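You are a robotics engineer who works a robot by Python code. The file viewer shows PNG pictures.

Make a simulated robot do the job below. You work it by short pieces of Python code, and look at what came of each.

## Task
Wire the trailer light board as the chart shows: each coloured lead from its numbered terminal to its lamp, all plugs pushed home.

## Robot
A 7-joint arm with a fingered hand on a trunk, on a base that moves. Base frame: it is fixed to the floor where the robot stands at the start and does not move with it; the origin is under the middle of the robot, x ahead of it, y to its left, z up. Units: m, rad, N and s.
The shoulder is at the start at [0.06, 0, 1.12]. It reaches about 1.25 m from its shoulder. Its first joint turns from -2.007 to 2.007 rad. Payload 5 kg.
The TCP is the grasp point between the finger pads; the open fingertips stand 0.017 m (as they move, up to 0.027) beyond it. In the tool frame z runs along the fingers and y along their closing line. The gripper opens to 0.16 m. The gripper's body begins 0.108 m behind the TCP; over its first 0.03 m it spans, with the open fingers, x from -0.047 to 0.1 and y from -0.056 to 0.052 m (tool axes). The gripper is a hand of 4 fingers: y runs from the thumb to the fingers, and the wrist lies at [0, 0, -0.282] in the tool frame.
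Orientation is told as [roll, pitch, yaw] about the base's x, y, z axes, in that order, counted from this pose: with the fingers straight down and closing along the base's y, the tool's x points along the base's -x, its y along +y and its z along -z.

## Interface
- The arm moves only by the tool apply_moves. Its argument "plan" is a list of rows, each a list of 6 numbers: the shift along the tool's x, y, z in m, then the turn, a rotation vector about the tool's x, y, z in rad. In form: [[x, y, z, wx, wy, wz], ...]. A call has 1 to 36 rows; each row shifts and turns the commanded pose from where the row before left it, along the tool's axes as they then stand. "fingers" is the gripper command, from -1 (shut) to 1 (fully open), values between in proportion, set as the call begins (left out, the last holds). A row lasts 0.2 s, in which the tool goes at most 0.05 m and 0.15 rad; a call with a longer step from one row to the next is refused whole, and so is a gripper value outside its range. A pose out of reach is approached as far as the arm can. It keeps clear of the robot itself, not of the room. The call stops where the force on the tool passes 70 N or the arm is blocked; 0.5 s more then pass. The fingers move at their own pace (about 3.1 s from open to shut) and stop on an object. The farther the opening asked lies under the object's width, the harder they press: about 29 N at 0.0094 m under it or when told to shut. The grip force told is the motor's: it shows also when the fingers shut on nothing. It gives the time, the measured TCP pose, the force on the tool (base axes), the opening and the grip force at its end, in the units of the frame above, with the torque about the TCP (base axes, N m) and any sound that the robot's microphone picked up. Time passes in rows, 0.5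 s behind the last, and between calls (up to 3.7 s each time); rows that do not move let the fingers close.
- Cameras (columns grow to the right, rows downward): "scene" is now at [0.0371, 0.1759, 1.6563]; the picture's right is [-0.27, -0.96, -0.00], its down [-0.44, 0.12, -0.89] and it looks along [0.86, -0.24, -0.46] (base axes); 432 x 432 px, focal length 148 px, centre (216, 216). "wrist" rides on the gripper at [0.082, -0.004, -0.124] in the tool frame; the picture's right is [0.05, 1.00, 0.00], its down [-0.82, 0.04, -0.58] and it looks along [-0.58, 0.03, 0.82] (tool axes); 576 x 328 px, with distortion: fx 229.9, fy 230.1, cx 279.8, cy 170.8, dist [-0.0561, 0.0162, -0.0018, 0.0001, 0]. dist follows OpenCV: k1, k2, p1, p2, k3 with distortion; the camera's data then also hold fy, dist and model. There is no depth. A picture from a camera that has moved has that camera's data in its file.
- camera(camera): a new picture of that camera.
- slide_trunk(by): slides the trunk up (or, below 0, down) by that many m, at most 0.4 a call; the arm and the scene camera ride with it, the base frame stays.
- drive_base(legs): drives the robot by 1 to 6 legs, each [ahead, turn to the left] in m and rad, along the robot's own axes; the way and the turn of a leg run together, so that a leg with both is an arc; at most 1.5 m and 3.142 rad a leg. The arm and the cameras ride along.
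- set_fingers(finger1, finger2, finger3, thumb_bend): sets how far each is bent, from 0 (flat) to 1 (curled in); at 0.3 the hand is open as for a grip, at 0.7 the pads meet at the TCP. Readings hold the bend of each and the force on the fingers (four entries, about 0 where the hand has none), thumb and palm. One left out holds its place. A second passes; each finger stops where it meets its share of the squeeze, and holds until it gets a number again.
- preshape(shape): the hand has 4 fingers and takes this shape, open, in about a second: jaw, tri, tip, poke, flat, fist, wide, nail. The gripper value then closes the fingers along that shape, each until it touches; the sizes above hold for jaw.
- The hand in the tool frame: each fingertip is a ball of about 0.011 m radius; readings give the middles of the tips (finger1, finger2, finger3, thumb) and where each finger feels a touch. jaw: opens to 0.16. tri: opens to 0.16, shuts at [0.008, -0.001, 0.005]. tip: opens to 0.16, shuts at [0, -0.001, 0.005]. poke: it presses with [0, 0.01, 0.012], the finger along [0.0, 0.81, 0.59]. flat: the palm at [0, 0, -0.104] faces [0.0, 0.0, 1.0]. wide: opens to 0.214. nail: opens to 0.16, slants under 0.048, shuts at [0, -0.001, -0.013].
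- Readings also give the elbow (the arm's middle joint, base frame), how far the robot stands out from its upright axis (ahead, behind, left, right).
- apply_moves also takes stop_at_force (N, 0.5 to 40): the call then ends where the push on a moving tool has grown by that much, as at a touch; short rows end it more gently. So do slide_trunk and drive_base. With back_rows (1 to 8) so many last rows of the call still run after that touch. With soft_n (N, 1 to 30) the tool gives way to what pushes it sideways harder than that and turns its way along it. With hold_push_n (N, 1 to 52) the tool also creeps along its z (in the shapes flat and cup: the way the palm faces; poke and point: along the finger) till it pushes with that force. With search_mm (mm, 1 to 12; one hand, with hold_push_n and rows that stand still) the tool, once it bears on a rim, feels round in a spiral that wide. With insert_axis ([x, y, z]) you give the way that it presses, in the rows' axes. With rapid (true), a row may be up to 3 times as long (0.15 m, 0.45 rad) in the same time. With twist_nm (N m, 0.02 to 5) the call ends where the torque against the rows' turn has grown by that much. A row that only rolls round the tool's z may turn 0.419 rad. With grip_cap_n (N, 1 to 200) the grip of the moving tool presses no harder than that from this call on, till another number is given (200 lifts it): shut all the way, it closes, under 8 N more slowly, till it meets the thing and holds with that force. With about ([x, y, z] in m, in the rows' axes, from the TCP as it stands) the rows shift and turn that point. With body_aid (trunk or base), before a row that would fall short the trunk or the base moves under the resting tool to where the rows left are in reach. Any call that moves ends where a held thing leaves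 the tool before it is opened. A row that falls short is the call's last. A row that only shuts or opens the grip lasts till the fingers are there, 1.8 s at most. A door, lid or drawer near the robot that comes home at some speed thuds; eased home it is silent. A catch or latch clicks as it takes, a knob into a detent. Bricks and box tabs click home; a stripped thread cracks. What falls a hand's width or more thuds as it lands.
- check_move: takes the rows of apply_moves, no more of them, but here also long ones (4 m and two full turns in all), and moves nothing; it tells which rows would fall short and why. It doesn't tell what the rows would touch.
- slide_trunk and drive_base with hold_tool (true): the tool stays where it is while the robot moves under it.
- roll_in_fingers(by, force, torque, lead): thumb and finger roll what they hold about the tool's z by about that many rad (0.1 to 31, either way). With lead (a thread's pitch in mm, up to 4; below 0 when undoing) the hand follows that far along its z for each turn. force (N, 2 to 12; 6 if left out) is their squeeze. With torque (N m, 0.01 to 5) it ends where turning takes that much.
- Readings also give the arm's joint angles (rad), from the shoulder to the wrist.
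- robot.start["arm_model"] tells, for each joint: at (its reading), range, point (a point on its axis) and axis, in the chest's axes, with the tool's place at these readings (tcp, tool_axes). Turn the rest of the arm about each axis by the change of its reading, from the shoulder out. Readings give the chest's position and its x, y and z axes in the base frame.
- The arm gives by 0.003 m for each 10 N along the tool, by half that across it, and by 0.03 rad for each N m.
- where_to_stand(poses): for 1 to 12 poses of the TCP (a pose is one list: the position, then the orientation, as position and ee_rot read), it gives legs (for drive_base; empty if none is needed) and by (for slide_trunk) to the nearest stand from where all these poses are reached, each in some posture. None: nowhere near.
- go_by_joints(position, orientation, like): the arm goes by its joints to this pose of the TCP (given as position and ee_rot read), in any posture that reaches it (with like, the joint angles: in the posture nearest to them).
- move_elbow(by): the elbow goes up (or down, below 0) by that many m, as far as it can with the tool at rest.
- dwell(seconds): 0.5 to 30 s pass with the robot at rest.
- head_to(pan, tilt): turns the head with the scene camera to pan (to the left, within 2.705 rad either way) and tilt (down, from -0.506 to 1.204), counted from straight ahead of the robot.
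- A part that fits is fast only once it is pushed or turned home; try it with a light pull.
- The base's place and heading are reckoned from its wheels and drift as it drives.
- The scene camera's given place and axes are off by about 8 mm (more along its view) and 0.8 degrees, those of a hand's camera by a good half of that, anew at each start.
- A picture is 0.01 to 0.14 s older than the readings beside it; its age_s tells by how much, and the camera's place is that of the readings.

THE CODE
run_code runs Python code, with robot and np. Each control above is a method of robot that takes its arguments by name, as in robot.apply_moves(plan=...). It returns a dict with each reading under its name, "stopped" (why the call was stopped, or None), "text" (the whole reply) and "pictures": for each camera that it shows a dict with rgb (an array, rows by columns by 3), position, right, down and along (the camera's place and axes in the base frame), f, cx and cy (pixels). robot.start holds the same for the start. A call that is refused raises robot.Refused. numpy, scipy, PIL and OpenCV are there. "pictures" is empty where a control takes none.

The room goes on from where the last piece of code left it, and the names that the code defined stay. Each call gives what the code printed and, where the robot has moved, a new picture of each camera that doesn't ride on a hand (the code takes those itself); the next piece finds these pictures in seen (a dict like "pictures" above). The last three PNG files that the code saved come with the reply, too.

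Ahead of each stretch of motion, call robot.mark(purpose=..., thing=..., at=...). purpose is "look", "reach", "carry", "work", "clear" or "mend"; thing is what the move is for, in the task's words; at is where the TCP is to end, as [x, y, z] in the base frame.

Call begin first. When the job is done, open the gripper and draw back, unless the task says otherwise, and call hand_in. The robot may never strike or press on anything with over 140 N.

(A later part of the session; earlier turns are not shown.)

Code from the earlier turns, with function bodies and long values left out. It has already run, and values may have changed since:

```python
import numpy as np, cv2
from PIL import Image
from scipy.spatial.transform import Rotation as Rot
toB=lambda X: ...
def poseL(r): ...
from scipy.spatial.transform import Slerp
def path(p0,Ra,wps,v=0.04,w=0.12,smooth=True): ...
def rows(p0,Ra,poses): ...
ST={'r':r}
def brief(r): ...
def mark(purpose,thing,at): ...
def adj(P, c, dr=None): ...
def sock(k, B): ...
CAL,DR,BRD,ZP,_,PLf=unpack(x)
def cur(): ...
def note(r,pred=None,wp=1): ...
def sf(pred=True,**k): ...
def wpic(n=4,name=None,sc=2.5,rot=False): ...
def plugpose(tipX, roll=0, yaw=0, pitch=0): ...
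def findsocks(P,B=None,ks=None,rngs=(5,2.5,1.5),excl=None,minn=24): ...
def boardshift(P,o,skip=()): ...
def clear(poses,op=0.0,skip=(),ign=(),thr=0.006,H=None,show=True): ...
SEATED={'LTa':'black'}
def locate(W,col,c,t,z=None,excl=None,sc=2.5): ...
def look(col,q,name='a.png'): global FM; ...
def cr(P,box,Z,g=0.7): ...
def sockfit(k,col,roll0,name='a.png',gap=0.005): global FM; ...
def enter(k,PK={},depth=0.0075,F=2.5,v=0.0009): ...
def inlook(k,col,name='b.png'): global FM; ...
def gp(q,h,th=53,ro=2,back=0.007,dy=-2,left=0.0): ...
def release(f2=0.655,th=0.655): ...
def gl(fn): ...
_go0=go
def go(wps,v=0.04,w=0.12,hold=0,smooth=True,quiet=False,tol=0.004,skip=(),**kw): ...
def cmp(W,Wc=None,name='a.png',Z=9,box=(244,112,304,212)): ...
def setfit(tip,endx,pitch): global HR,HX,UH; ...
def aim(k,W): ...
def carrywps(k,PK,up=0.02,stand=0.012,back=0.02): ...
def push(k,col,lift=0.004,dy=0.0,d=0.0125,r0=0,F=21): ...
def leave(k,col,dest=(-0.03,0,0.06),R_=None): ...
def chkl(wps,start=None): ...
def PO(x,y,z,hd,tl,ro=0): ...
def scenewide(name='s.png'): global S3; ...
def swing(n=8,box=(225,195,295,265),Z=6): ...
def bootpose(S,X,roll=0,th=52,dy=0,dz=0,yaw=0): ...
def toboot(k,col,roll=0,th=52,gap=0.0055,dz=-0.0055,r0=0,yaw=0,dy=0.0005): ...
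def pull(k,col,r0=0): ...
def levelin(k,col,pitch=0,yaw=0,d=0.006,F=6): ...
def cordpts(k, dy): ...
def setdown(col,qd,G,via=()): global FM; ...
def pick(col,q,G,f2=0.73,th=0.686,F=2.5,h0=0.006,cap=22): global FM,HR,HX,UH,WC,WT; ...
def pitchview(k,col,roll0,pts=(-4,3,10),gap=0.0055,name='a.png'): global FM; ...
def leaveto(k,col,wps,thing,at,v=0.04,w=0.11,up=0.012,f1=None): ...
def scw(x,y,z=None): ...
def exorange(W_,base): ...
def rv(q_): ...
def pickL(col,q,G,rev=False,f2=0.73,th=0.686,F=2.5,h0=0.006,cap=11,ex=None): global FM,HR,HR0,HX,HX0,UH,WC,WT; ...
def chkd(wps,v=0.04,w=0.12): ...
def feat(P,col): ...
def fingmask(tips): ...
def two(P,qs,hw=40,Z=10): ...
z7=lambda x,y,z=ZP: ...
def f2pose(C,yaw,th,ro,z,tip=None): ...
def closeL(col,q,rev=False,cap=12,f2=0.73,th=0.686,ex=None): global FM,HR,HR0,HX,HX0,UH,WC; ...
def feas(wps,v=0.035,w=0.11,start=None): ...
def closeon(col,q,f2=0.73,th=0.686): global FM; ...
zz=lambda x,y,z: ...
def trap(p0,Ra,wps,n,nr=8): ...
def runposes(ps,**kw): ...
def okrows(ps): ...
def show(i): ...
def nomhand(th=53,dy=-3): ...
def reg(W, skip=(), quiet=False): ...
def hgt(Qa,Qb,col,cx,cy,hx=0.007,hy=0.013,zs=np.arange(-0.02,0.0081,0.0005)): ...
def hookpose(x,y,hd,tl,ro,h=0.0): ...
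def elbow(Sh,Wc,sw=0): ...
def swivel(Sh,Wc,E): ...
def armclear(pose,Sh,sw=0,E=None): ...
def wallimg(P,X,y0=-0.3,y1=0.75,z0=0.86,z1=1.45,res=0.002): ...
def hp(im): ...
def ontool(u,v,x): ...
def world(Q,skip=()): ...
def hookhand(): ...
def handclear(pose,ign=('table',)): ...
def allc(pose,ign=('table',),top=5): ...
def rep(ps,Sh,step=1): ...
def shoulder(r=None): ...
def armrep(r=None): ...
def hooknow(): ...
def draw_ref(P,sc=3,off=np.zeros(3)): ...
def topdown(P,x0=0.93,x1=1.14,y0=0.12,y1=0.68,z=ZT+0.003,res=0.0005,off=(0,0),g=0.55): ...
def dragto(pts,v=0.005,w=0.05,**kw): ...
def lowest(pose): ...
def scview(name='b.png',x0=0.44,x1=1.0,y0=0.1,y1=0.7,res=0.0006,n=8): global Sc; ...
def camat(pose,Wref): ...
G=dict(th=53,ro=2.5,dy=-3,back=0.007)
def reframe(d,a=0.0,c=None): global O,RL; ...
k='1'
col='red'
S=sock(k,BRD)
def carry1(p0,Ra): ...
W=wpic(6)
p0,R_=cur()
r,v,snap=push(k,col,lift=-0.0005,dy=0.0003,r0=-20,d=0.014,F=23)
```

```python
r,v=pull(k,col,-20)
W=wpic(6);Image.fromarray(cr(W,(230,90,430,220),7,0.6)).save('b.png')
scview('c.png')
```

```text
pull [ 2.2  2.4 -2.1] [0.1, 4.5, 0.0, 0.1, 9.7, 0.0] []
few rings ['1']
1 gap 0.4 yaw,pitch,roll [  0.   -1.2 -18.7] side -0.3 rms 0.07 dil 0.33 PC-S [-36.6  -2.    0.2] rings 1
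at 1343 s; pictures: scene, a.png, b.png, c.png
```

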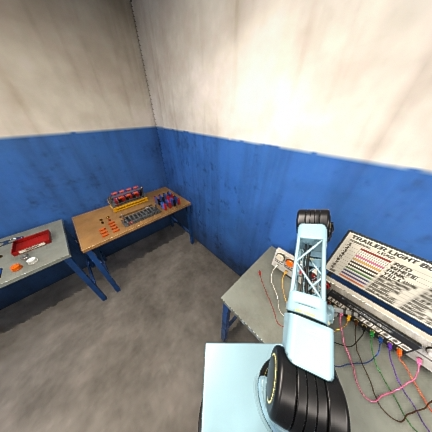

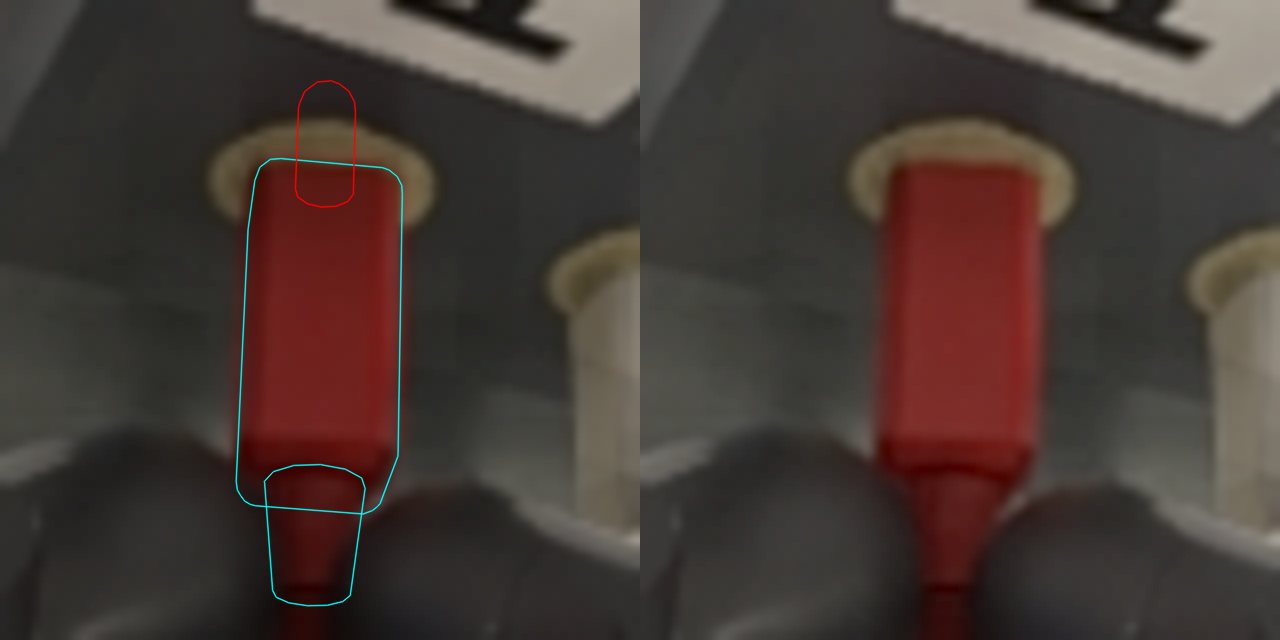

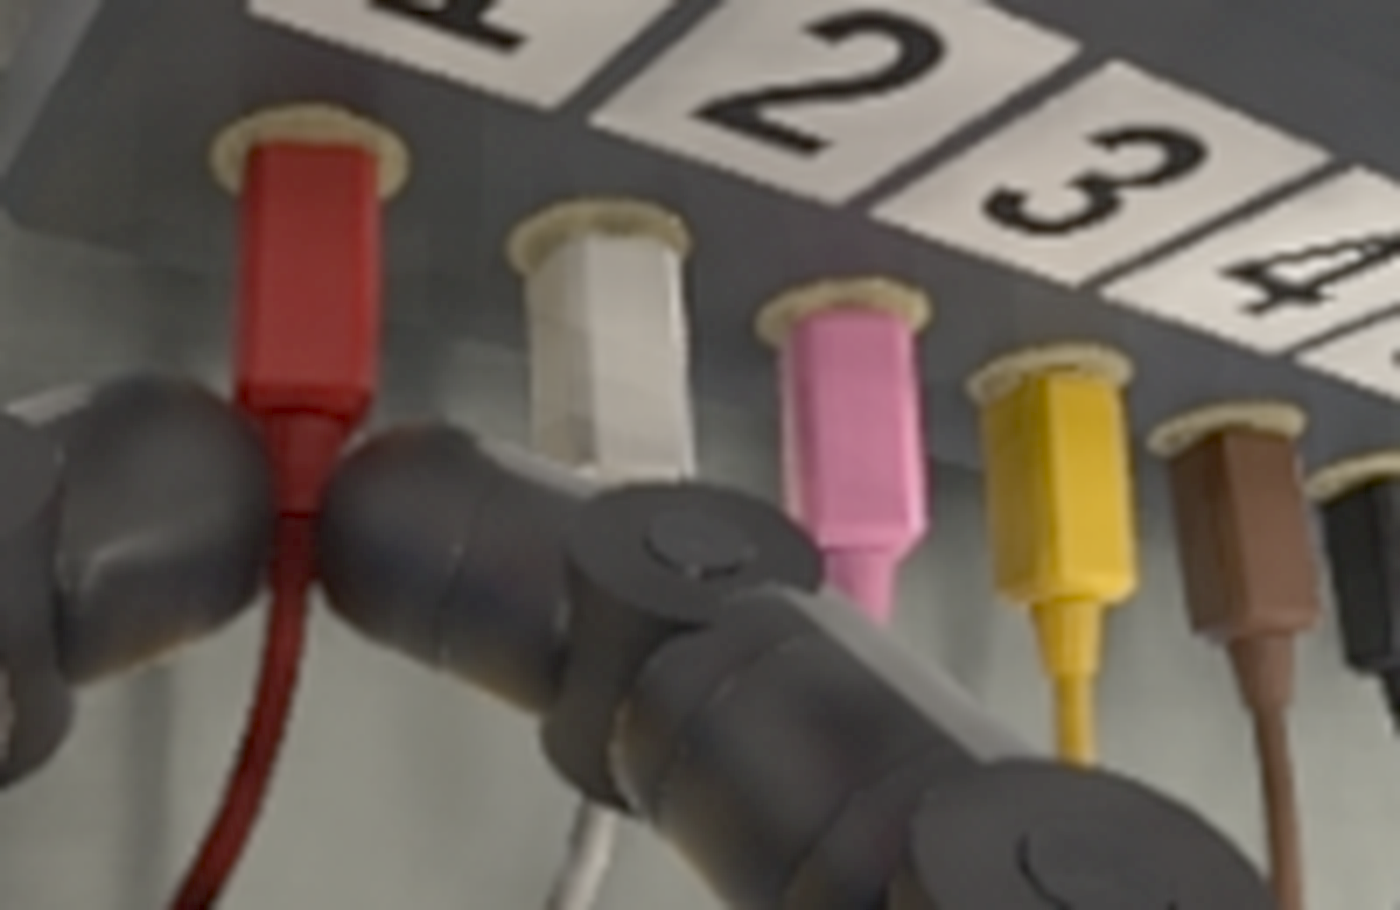

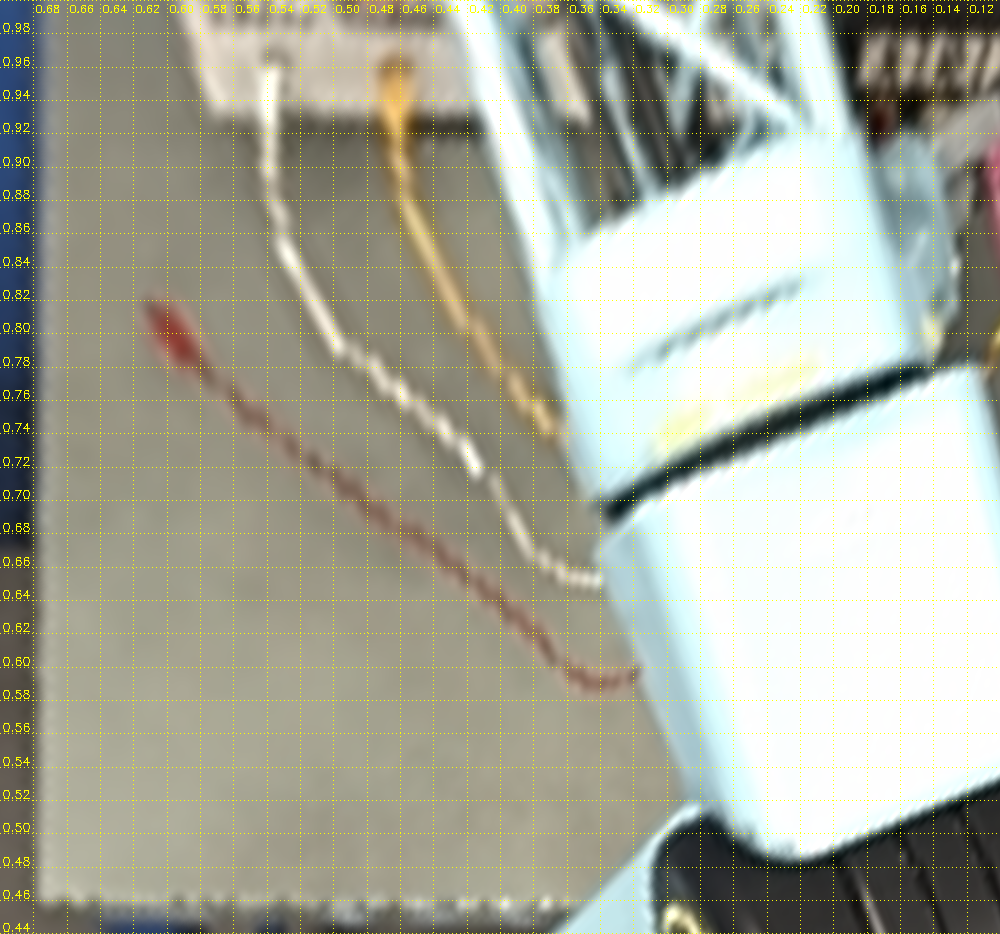

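```python
SEATED['1']='red'
for hd in(45,38,30):
    q=np.array([0.787,0.576,np.radians(hd)])
    for h_ in(0.06,0.03,0.003):
        print(hd,h_,end=' ');clear([gp(q,h_,**G)],0.004,thr=0.03,ign=('table',))
    P_=gp(q,0,**G);print('f1 tip',(P_[0]+P_[1]@[0.03,0.126,-0.016]).round(3),'D',np.linalg.norm(P_[0]-0.282*P_[1][:,2]-shoulder()).round(3))
```

```text
45 0.06 clearance mm {'f1/board': (27.8, 0), 'f1/lamp': (19.5, 0)}
45 0.03 clearance mm {'f1/board': (27.8, 0), 'f1/plugs': (21.0, 0)}
45 0.003 clearance mm {'f1/board': (27.8, 0), 'f1/plugs': (17.4, 0)}
f1 tip [0.869 0.475 0.885] D 0.494
38 0.06 clearance mm {'f1/lamp': (23.0, 0)}
38 0.03 clearance mm {'f1/plugs': (19.0, 0)}
38 0.003 clearance mm {'f1/plugs': (12.9, 0)}
f1 tip [0.856 0.466 0.885] D 0.49
30 0.06 clearance mm {}
30 0.03 clearance mm {'f1/plugs': (17.7, 0)}
30 0.003 clearance mm {'f1/plugs': (11.3, 0)}
f1 tip [0.841 0.458 0.885] D 0.49
at 1343 s; pictures: none, as the robot has not moved
```

```python
pa,Ra_=cur();mark('clear','red lead plug in terminal 1',pa+[-0.02,0,0.035]);r=release(0.668,0.655);print(r['finger forces'],r['fingertips'])
r=go([(pa+[-0.006,0.003,0.012],Ra_),(pa+[-0.028,0.004,0.038],Ra_)],v=0.02,tol=0.008,skip=('1',),quiet=True,grip_cap_n=22,smooth=False);print(r['finger forces'],r['stopped'],r['fingertips'])
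WV1=wpic(12);Image.fromarray(cr(WV1,(230,90,500,230),6,0.6)).save('a.png');Image.fromarray(WV1['rgb']).resize((1728,984),Image.BICUBIC).save('b.png')
```

```text
[0.1, 0.8, 0.0, 0.0, 0.0, 0.0] [[0.0291, 0.1272, -0.0159], [0.0002, 0.0169, 0.0073], [-0.0301, -0.0267, -0.0537], [0.0001, -0.0251, 0.0058]]
[0.0, 0.1, 0.0, 0.0, 0.1, 0.1] None [[0.0291, 0.1272, -0.0159], [0.0009, 0.0186, 0.0063], [-0.0301, -0.0267, -0.0537], [0.0001, -0.0251, 0.0058]]
at 1345 s; pictures: scene, a.png, b.png
```

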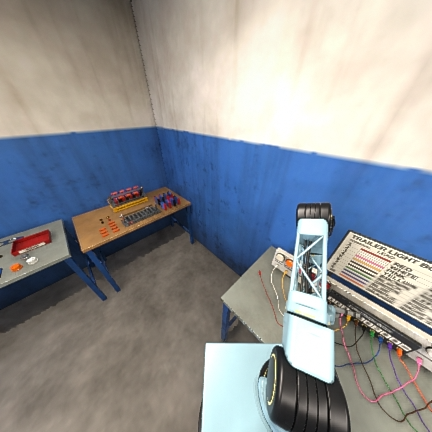

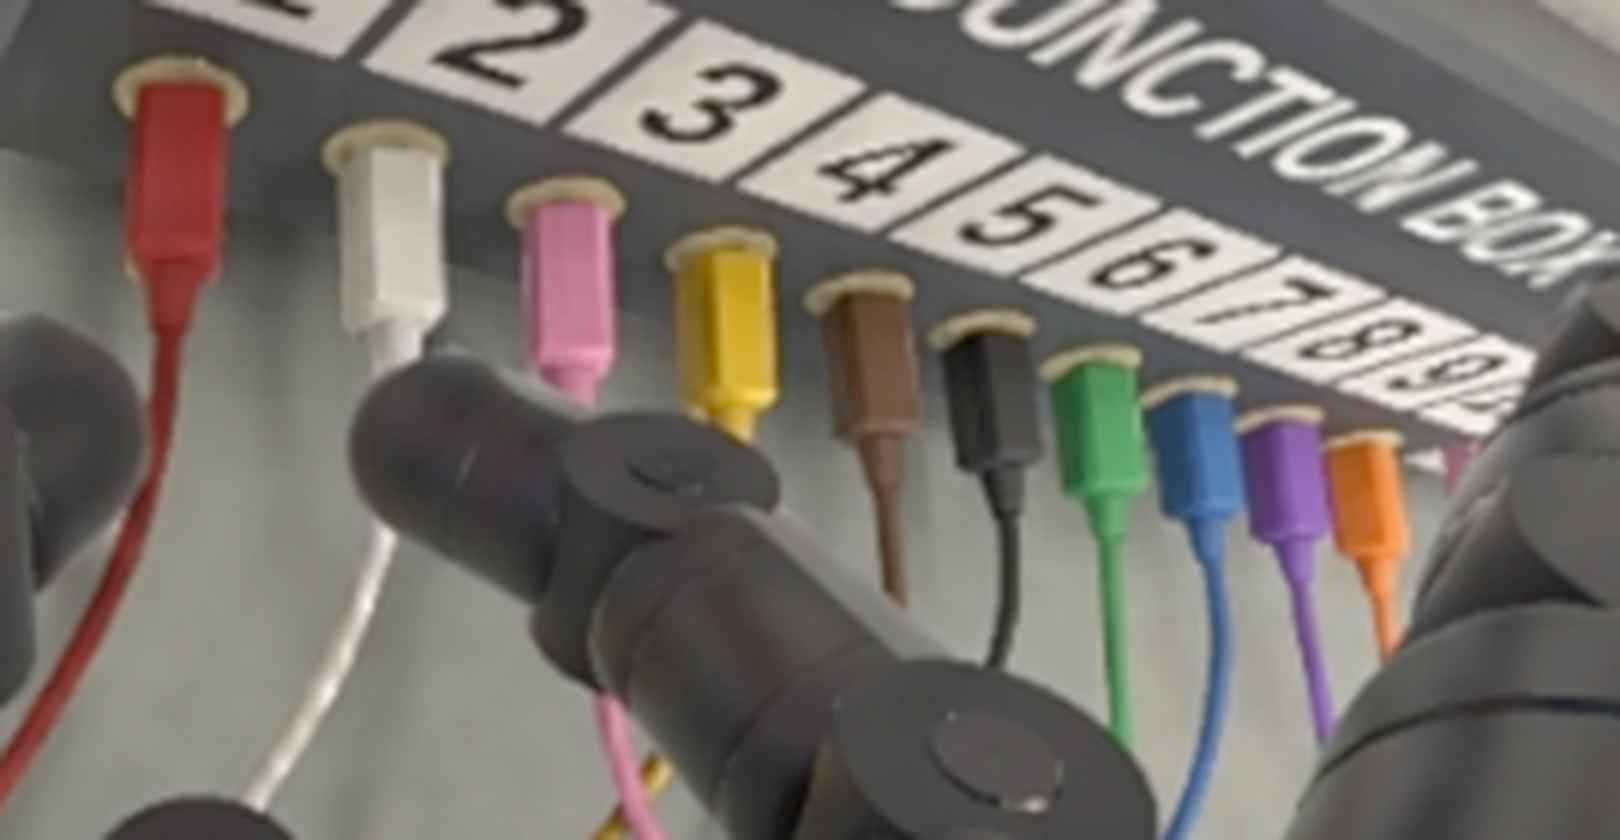

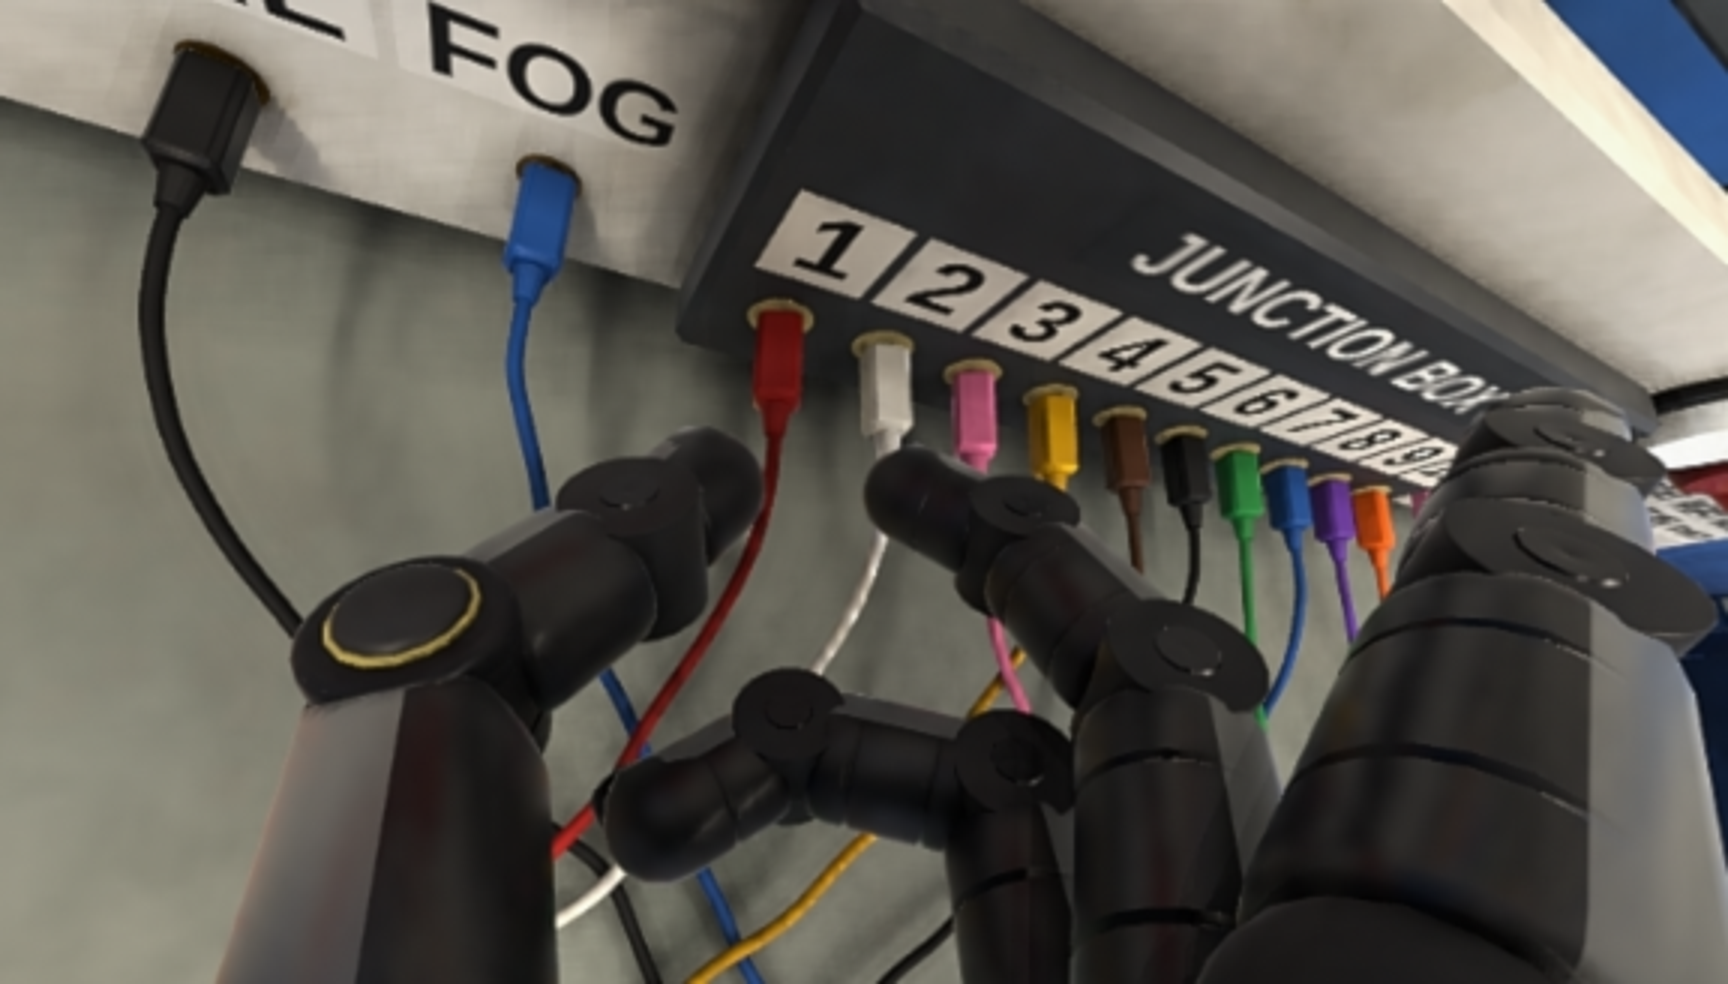

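```python
q=np.array([0.787,0.576,np.radians(45)]);P2=gp(q,0.05,**G);p0,Ra=cur();sl=Slerp([0,1],Rot.from_matrix([Ra,P2[1]]))
wps=[(np.array([0.80,0.30,0.945]),sl(0.28).as_matrix()),(np.array([0.775,0.50,0.935]),sl(0.75).as_matrix()),P2]
ps=path(p0,Ra,wps,0.032,0.11);ok=okrows(ps);c_=clear(ps,0.004,thr=0.03);print(len(ps),ok,c_)
if ok[0] and c_>0.008:
    mark('reach','red lead plug for LEFT STOP',gp(q,0,**G)[0])
    r=go(wps,0.032,0.11);print(r['fingertips']);W=wpic(4,'a.png')
```

```text
clearance mm {'f1/board': (27.8, 14), 'f1/lamp': (10.4, 12), 'f2/plugs': (29.1, 0), 'th/plugs': (29.6, 0)}
15 (True, 'every row is in reach') 0.010367018487259468
t 1348.5 p [0.7817 0.5657 0.9091] F [ 0.3 -0.7  0.6] gap 0.1414 grip 0.1 ff [0.1, 0.0, 0.0, 0.0, 0.1, 0.0] q [0.223, 1.04, -0.094, 2.313, -0.267, -1.155, 1.658] stop None ["joints allow a turn about the tool's z of: [3.142, -3.491]", 'stops so far: 1, the hardest at 83 N']
  est [0.7813 0.5662 0.9087] err [ 0.0014 -0.0008  0.0019] 0.0055
[[0.0291, 0.1272, -0.0159], [0.0009, 0.0186, 0.0063], [-0.0301, -0.0267, -0.0537], [0.0001, -0.0251, 0.0058]]
at 1349 s; pictures: scene, a.png
```

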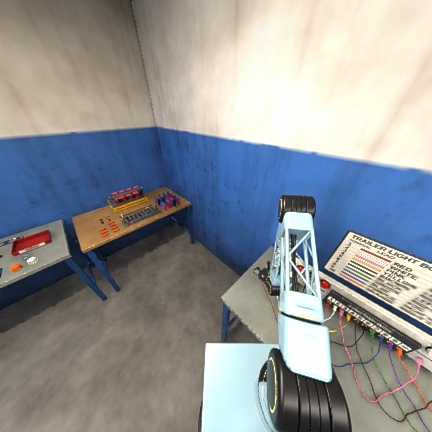

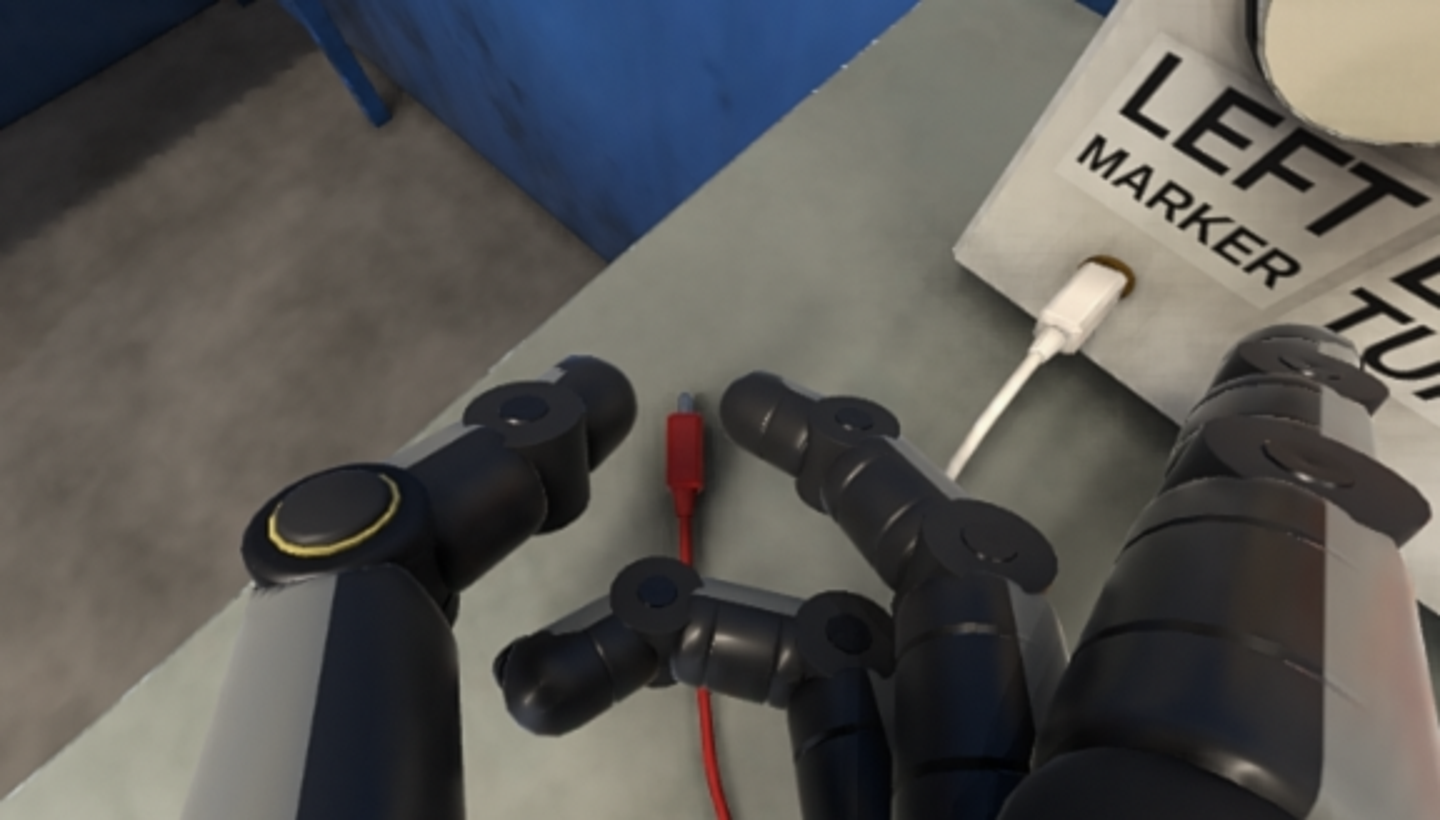

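```python
r=sf(finger2=0.652,thumb_bend=0.664)
FM=fingmask(ST['r']['fingertips']);W=wpic(6);q,im=locate(W,'red',(685,452),(685,395),excl=FM);W,q=look('red',q)
k='LS';S=sock(k,BRD);PK=dict(pitch=1)
def carry2(p0,Ra):
    Pf=plugpose(S-[0.015,0,0],**PK);Rm=Slerp([0,1],Rot.from_matrix([Ra,Pf[1]]))
    return [(p0+[-0.003,-0.002,0.02],Ra),(p0+[-0.008,-0.02,0.058],Rm(0.12).as_matrix()),(np.array([0.80,0.44,0.927]),Rm(0.7).as_matrix()),(Pf[0]+[-0.028,0.004,0.006],Pf[1]),Pf]
P0=gp(q,0,**G);wps=carry2(*P0);ps=path(*P0,wps,0.024,0.09);print(len(ps),clear(ps[2:],0.004,thr=0.02));clear([P0],0.004,thr=0.03)
print(okrows(path(*cur(),[P0],0.03,0.1)+ps))
```

```text
t 1349.4 p [0.7816 0.5659 0.9094] F [-0.2  0.4  0.4] gap 0.1375 grip 0.0 ff [0.0, 0.0, 0.0, 0.0, 0.1, 0.1] q [0.223, 1.04, -0.096, 2.313, -0.269, -1.155, 1.66] stop None ['mean force: [0.02, 0.08, 0.18]', 'stops so far: 1, the hardest at 83 N']
   [[0.0291, 0.1272, -0.0159], [-0.0003, 0.0208, 0.0062], [-0.0301, -0.0267, -0.0537], [-0.0001, -0.022, 0.0037]] [0.0, 0.65, 1.0, 0.66]
red [0.7875 0.5762] 43.8 rms 0.09 dil 0.2
red [0.7875 0.5762] 43.9 rms 0.09 dil 0.2
pinch: ahead, left, above table mm [-6.1 -1.  66.5] hand yaw -1.9
clearance mm {}
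14 0.021202788058280745
clearance mm {'f1/board': (29.3, 0), 'f1/plugs': (19.7, 0), 'f2/table': (0.4, 0), 'f3/table': (5.0, 0), 'th/table': (0.2, 0)}
(True, 'every row is in reach')
at 1349 s; pictures: scene, a.png
```

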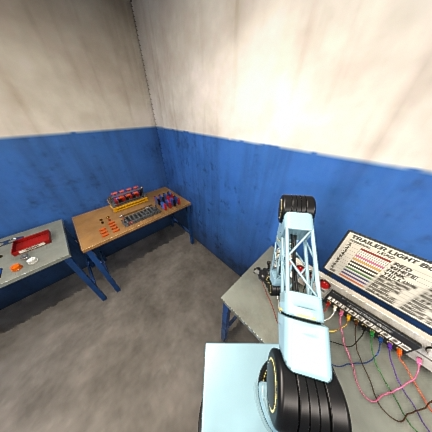

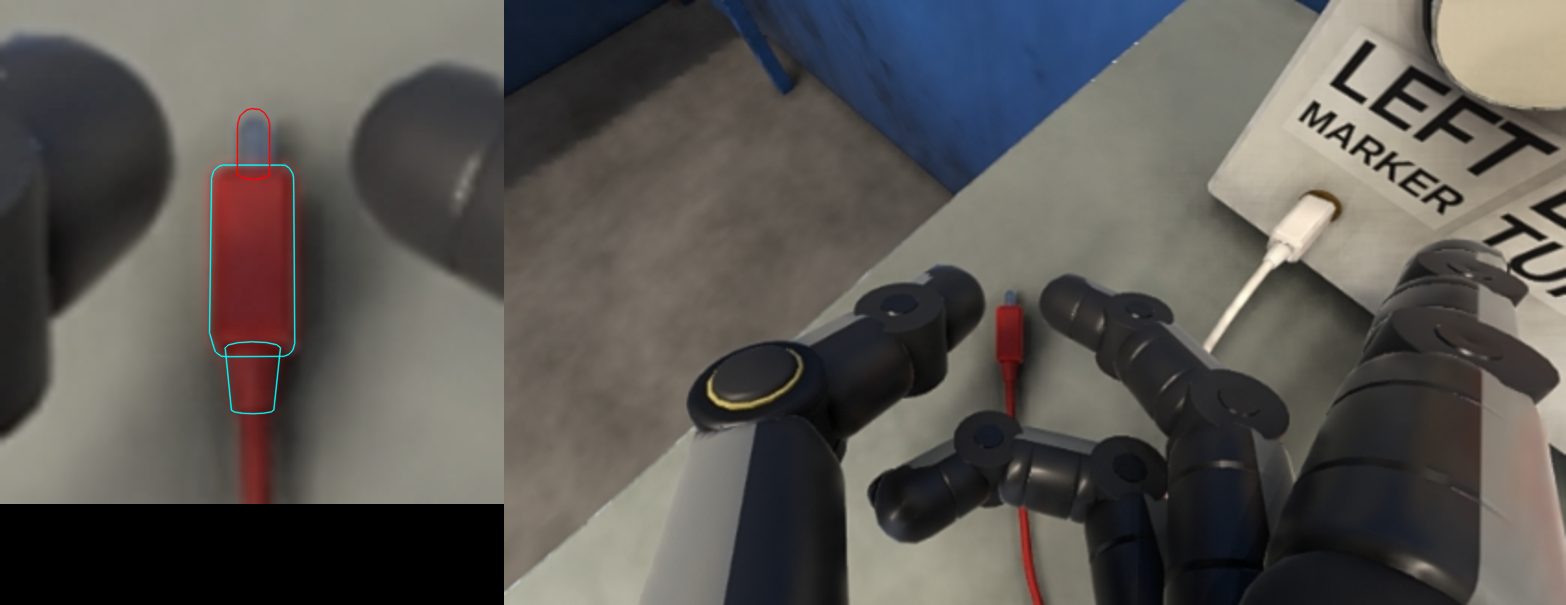

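```python
q,r=pick('red',q,G,h0=0.006)
```

```text
red [0.7877 0.5757] 43.5 rms 0.12 dil 0.24
pinch: ahead, left, above table mm [-6.6  0.6 19.8] hand yaw -2.4
touch 12.8 [0.0, 1.5, 0.0, 0.0, 0.0, 0.0] [-0.9 -0.   2.3]
t 1354.3 p [0.7798 0.567  0.8568] F [-0.3  1.2  1.4] gap 0.1325 grip 5.8 ff [0.0, 4.9, 0.0, 0.0, 6.0, 0.0] q [0.215, 1.157, -0.08, 2.248, -0.211, -1.197, 1.642] stop None ['mean force: [0.08, -0.36, 1.83]', 'touch: [-, [-0.0009, 0.0066, 0.0062], -, [-0.0023, -0.0084, 0.0082]]', 'stops so far: 1, the hardest at 83 N']
   [[0.0291, 0.1272, -0.0159], [0.0002, 0.0151, 0.0055], [-0.0301, -0.0267, -0.0537], [0.0001, -0.0162, 0.0053]] [0.0, 0.68, 1.0, 0.69]
t 1355.6 p [0.7798 0.5667 0.8569] F [-0.7 -0.2  2.3] gap 0.1356 grip 6.8 ff [0.0, 6.2, 0.0, 0.0, 7.5, 0.0] q [0.215, 1.157, -0.082, 2.248, -0.211, -1.197, 1.642] stop None ['mean force: [0.45, 0.07, 1.92]', 'touch: [-, [-0.0013, 0.0039, 0.0057], -, [-0.0023, -0.0104, 0.008]]', 'stops so far: 1, the hardest at 83 N']
   [[0.0291, 0.1272, -0.0159], [0.0004, 0.0123, 0.0048], [-0.0301, -0.0267, -0.0537], [0.0004, -0.0186, 0.0055]] [0.0, 0.7, 1.0, 0.68]
pinch: ahead, left, above table mm [-6.3 -0.9 12. ] hand yaw 0.5
red [0.787  0.5759] 40.0 rms 0.12 dil 0.24
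ends [273.3 128.4] [269.7 191.9] len 63.62 slide,side [-0.6 -0. ] yaw,pitch [-0.1 -2.7]
at 1356 s; pictures: scene, a.png
```

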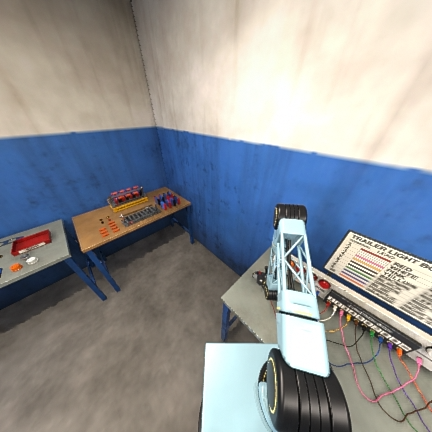

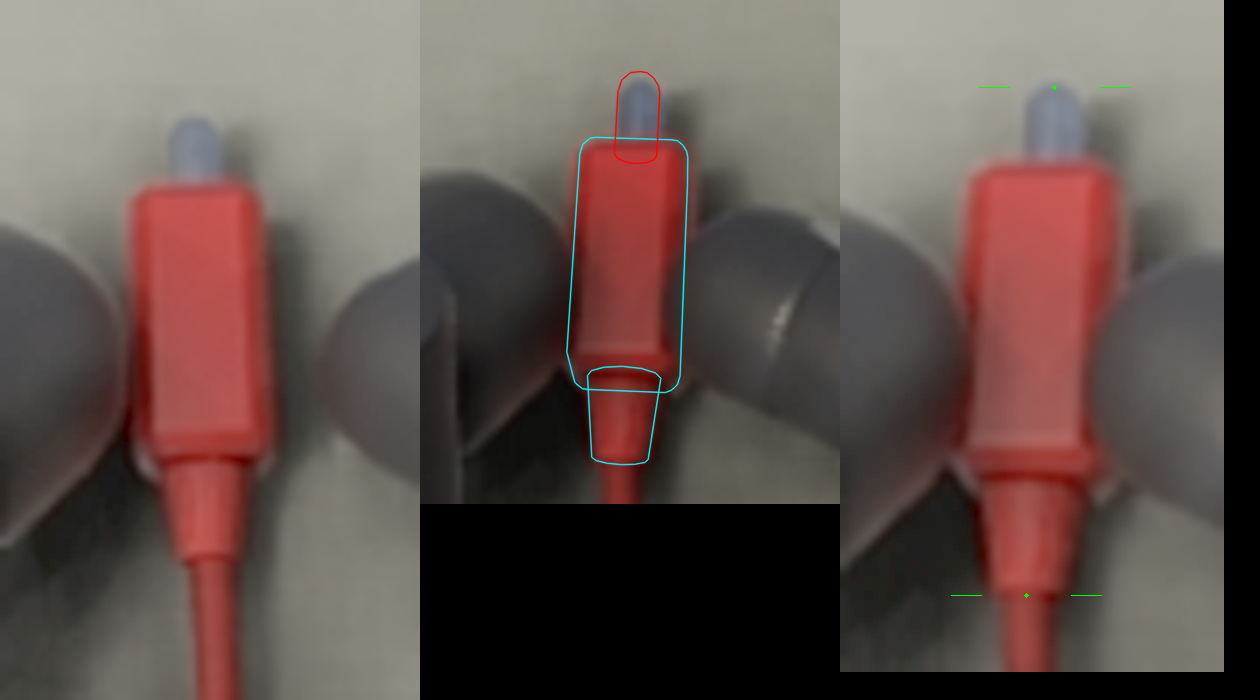

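```python
wps=carry2(*cur());ps=path(*cur(),wps,0.022,0.09);ok=okrows(ps);print(len(ps),ok,clear(ps[2:],0.004));assert ok[0]
robot.mark(purpose='carry',thing='red lead plug to LEFT STOP',at=[float(x) for x in toB(plugpose(S+[0.005,0,0],**PK)[0])])
r=robot.apply_moves(plan=rows(*cur(),ps));note(r,ps[-1] if (not r['stopped'] and np.linalg.norm(poseL(r)[0]-ps[-1][0])<0.004) else None,1);brief(r);print(r['fingertips'])
W=wpic(6,'b.png');Pw=adj(W,CAL);o=findsocks(Pw,ks=['LS'],rngs=(7,4,2,1.5));print(o)
if o:print(boardshift(Pw,o))
cmp(W)
```

```text
clearance mm {}
15 (True, 'every row is in reach') 0.017513424963039592
t 1359.0 p [0.8586 0.3635 0.9038] F [-0.3 -0.5  0.3] gap 0.1307 grip 9.6 ff [0.1, 9.7, 0.0, 0.0, 9.5, 0.0] q [0.37, 1.087, -0.08, 2.323, 0.262, -1.22, 1.785] stop None ['touch: [-, [-0.0009, 0.0086, 0.0059], -, [-0.0008, -0.005, 0.0062]]', "joints allow a turn about the tool's z of: [2.793, -3.491]", 'stops so far: 1, the hardest at 83 N']
[[0.0291, 0.1272, -0.0159], [-0.0004, 0.0157, 0.0062], [-0.0301, -0.0267, -0.0537], [0.0004, -0.0137, 0.005]]
{'LS': (array([272.5723, 110.7073]), np.float64(0.008159528426218749), np.int64(64), np.float64(0.191962679656081))}
(array([-0.0005,  0.0003,  0.    ]), array([[-0.0005,  0.0003,  0.    ]]))
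at 1359 s; pictures: scene, b.png, a.png
```

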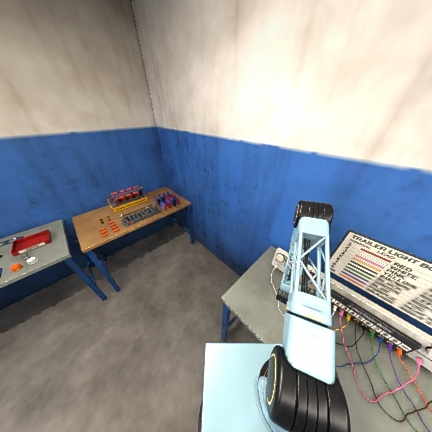

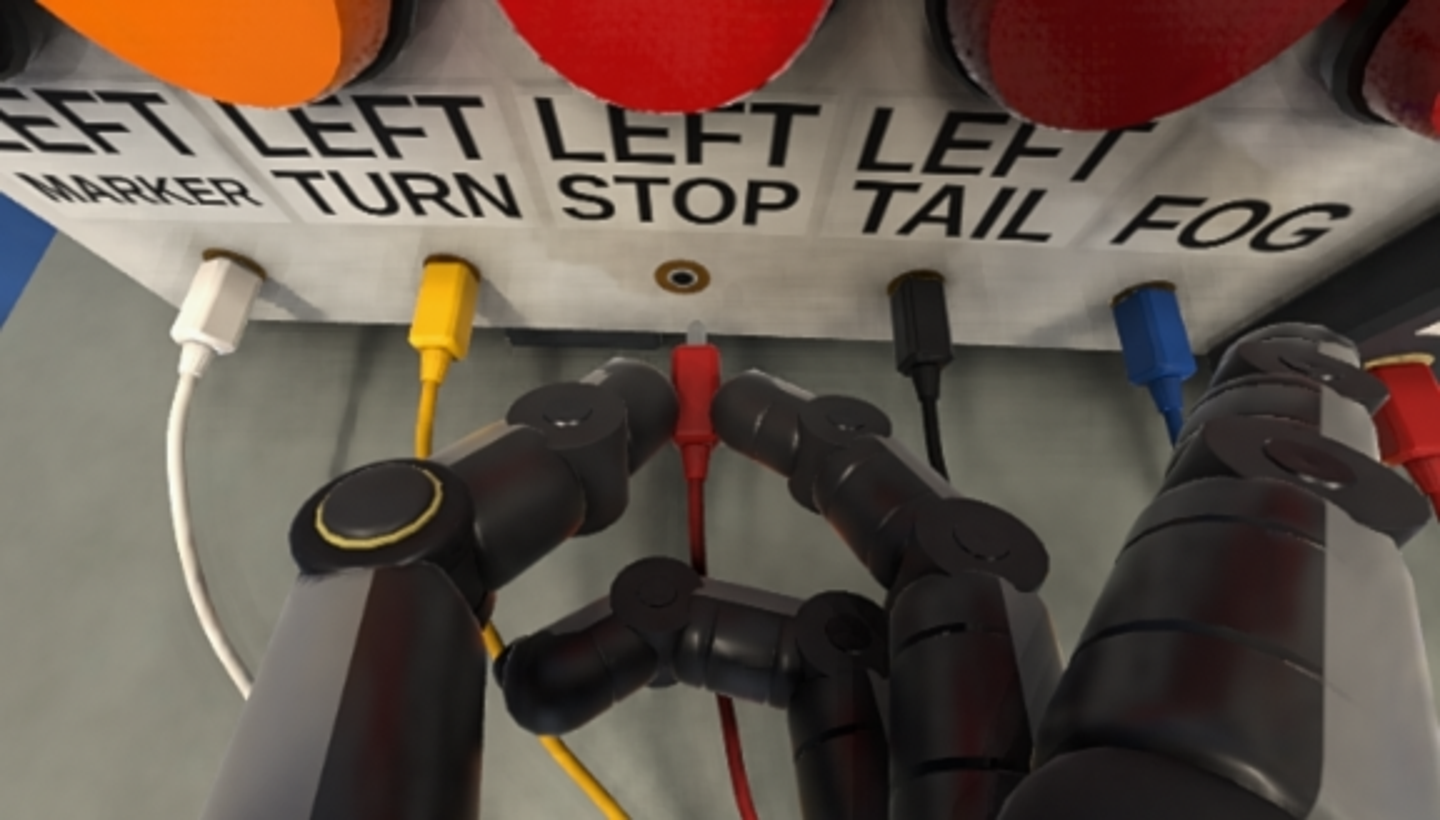

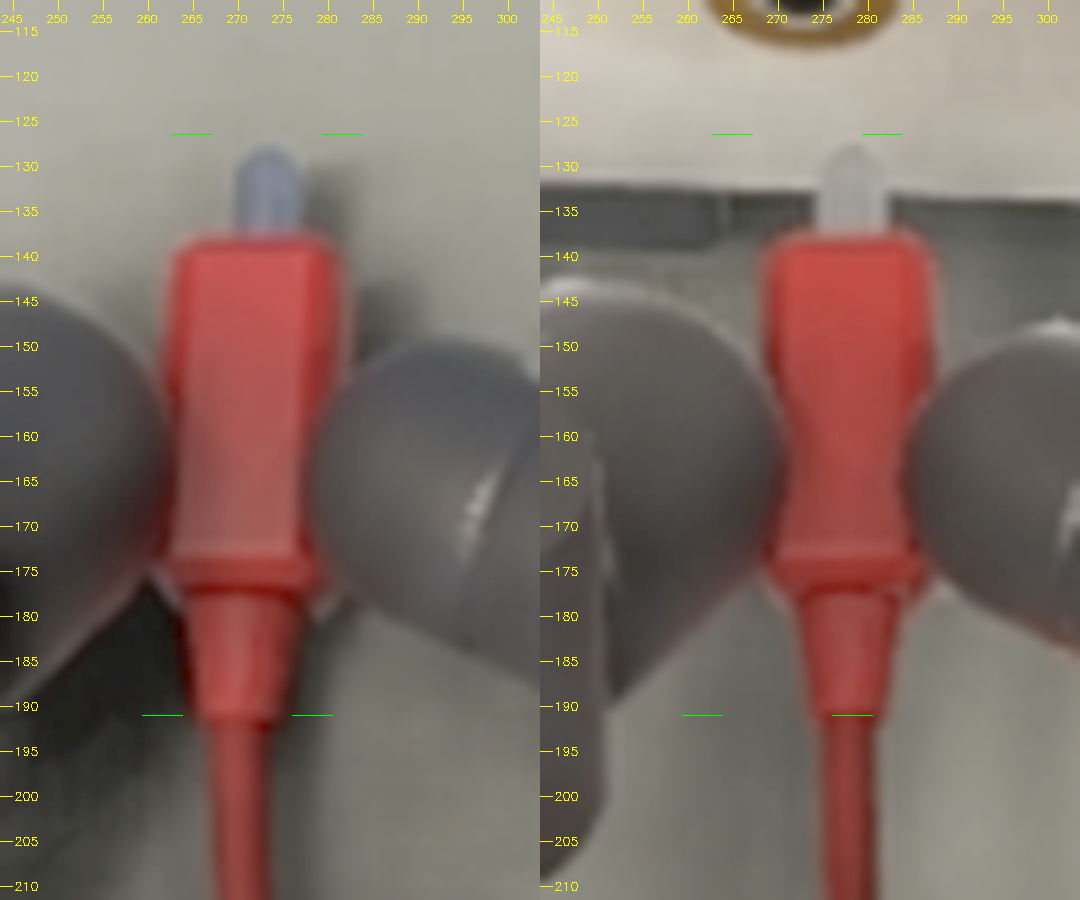

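```python
setfit(np.array([278.2,127.6]),277.7,0.0);aim(k,W)
robot.mark(purpose='work',thing='red lead plug into LEFT STOP',at=[float(x) for x in toB(plugpose(S+[0.0107,0,0],**PK)[0])])
r=enter(k,PK,depth=0.0065,F=4.5);o_=inlook(k,col);cmp(o_[0])
```

```text
slide,side [-0.9 -4.7] yaw 1.9 (array([278.2, 127.6]), array([277.7   , 192.3765]))
few rings ['LS']
reg ['LS'] res 0.01 shift mm [ 0.4 -0.2  0.2]
tip-socket mm [-15.1  -4.8   0.5] yaw,pitch [1.9 3.4] tilt 56.4
stopped [-0.1  0.4  0.3] [0.0, 9.8, 0.1, 0.1, 9.4, 0.0] tip [2.7 0.3 1.8] ['touch: [-, [-0.0008, 0.0084, 0.0058], -, [-0.0011, -0.0036, 0.006]]']
few rings ['LS']
LS gap 7.3 yaw 0.3 pitch -0.7 boot-socket [-43.9  -0.2   0.5] rigid tip [ 3.1 -0.1  1.5] boot moved px [ 0.5 -0.5] rings 1
at 1363 s; pictures: scene, b.png, a.png
```

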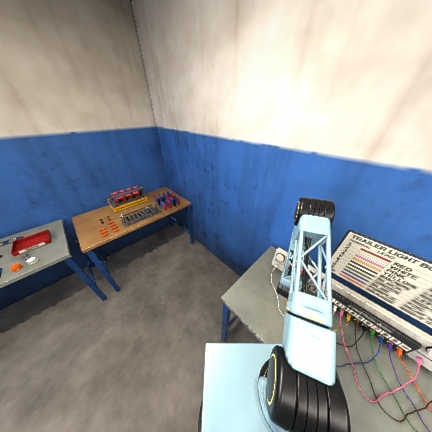

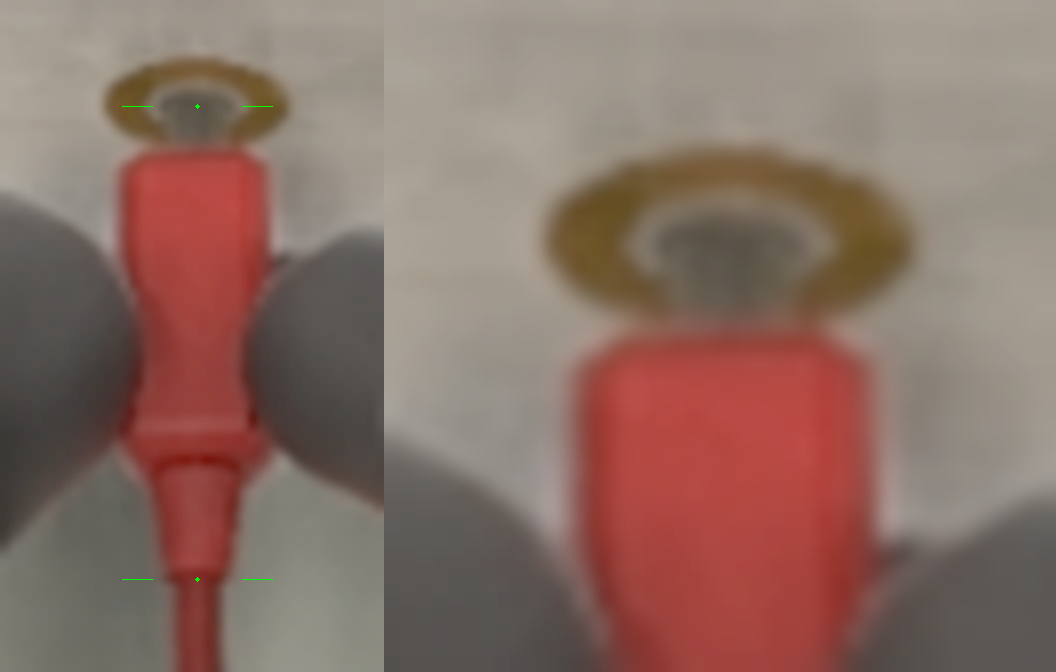

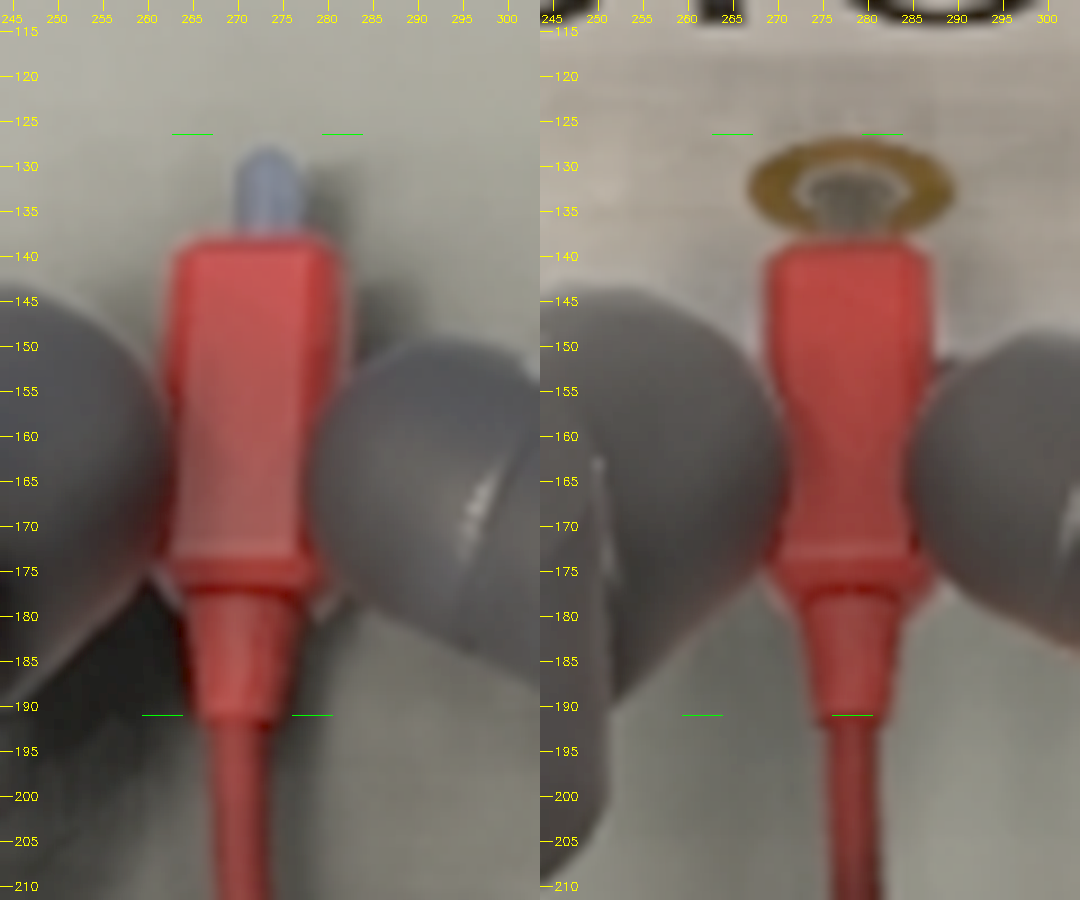

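```python
r,gap=levelin(k,col,0,0,0.005,6);print(r['fingertips'])
```

```text
stopped [-1.1  0.9  0.6] [0.1, 9.6, 0.1, 0.1, 9.8, 0.0] ['touch: [-, [-0.0018, 0.0091, 0.0058], -, [-0.0007, -0.0039, 0.006]]']
few rings ['LS']
LS gap 5.5 yaw 1.2 pitch 0.5 boot-socket [-42.1  -0.9  -0.4] rigid tip [ 4.9 -0.4  0.5] boot moved px [ 0.9 -0.4] rings 1
[[0.0291, 0.1272, -0.0159], [-0.0002, 0.0169, 0.006], [-0.0301, -0.0267, -0.0537], [0.0004, -0.0137, 0.005]]
at 1364 s; pictures: scene, b.png
```

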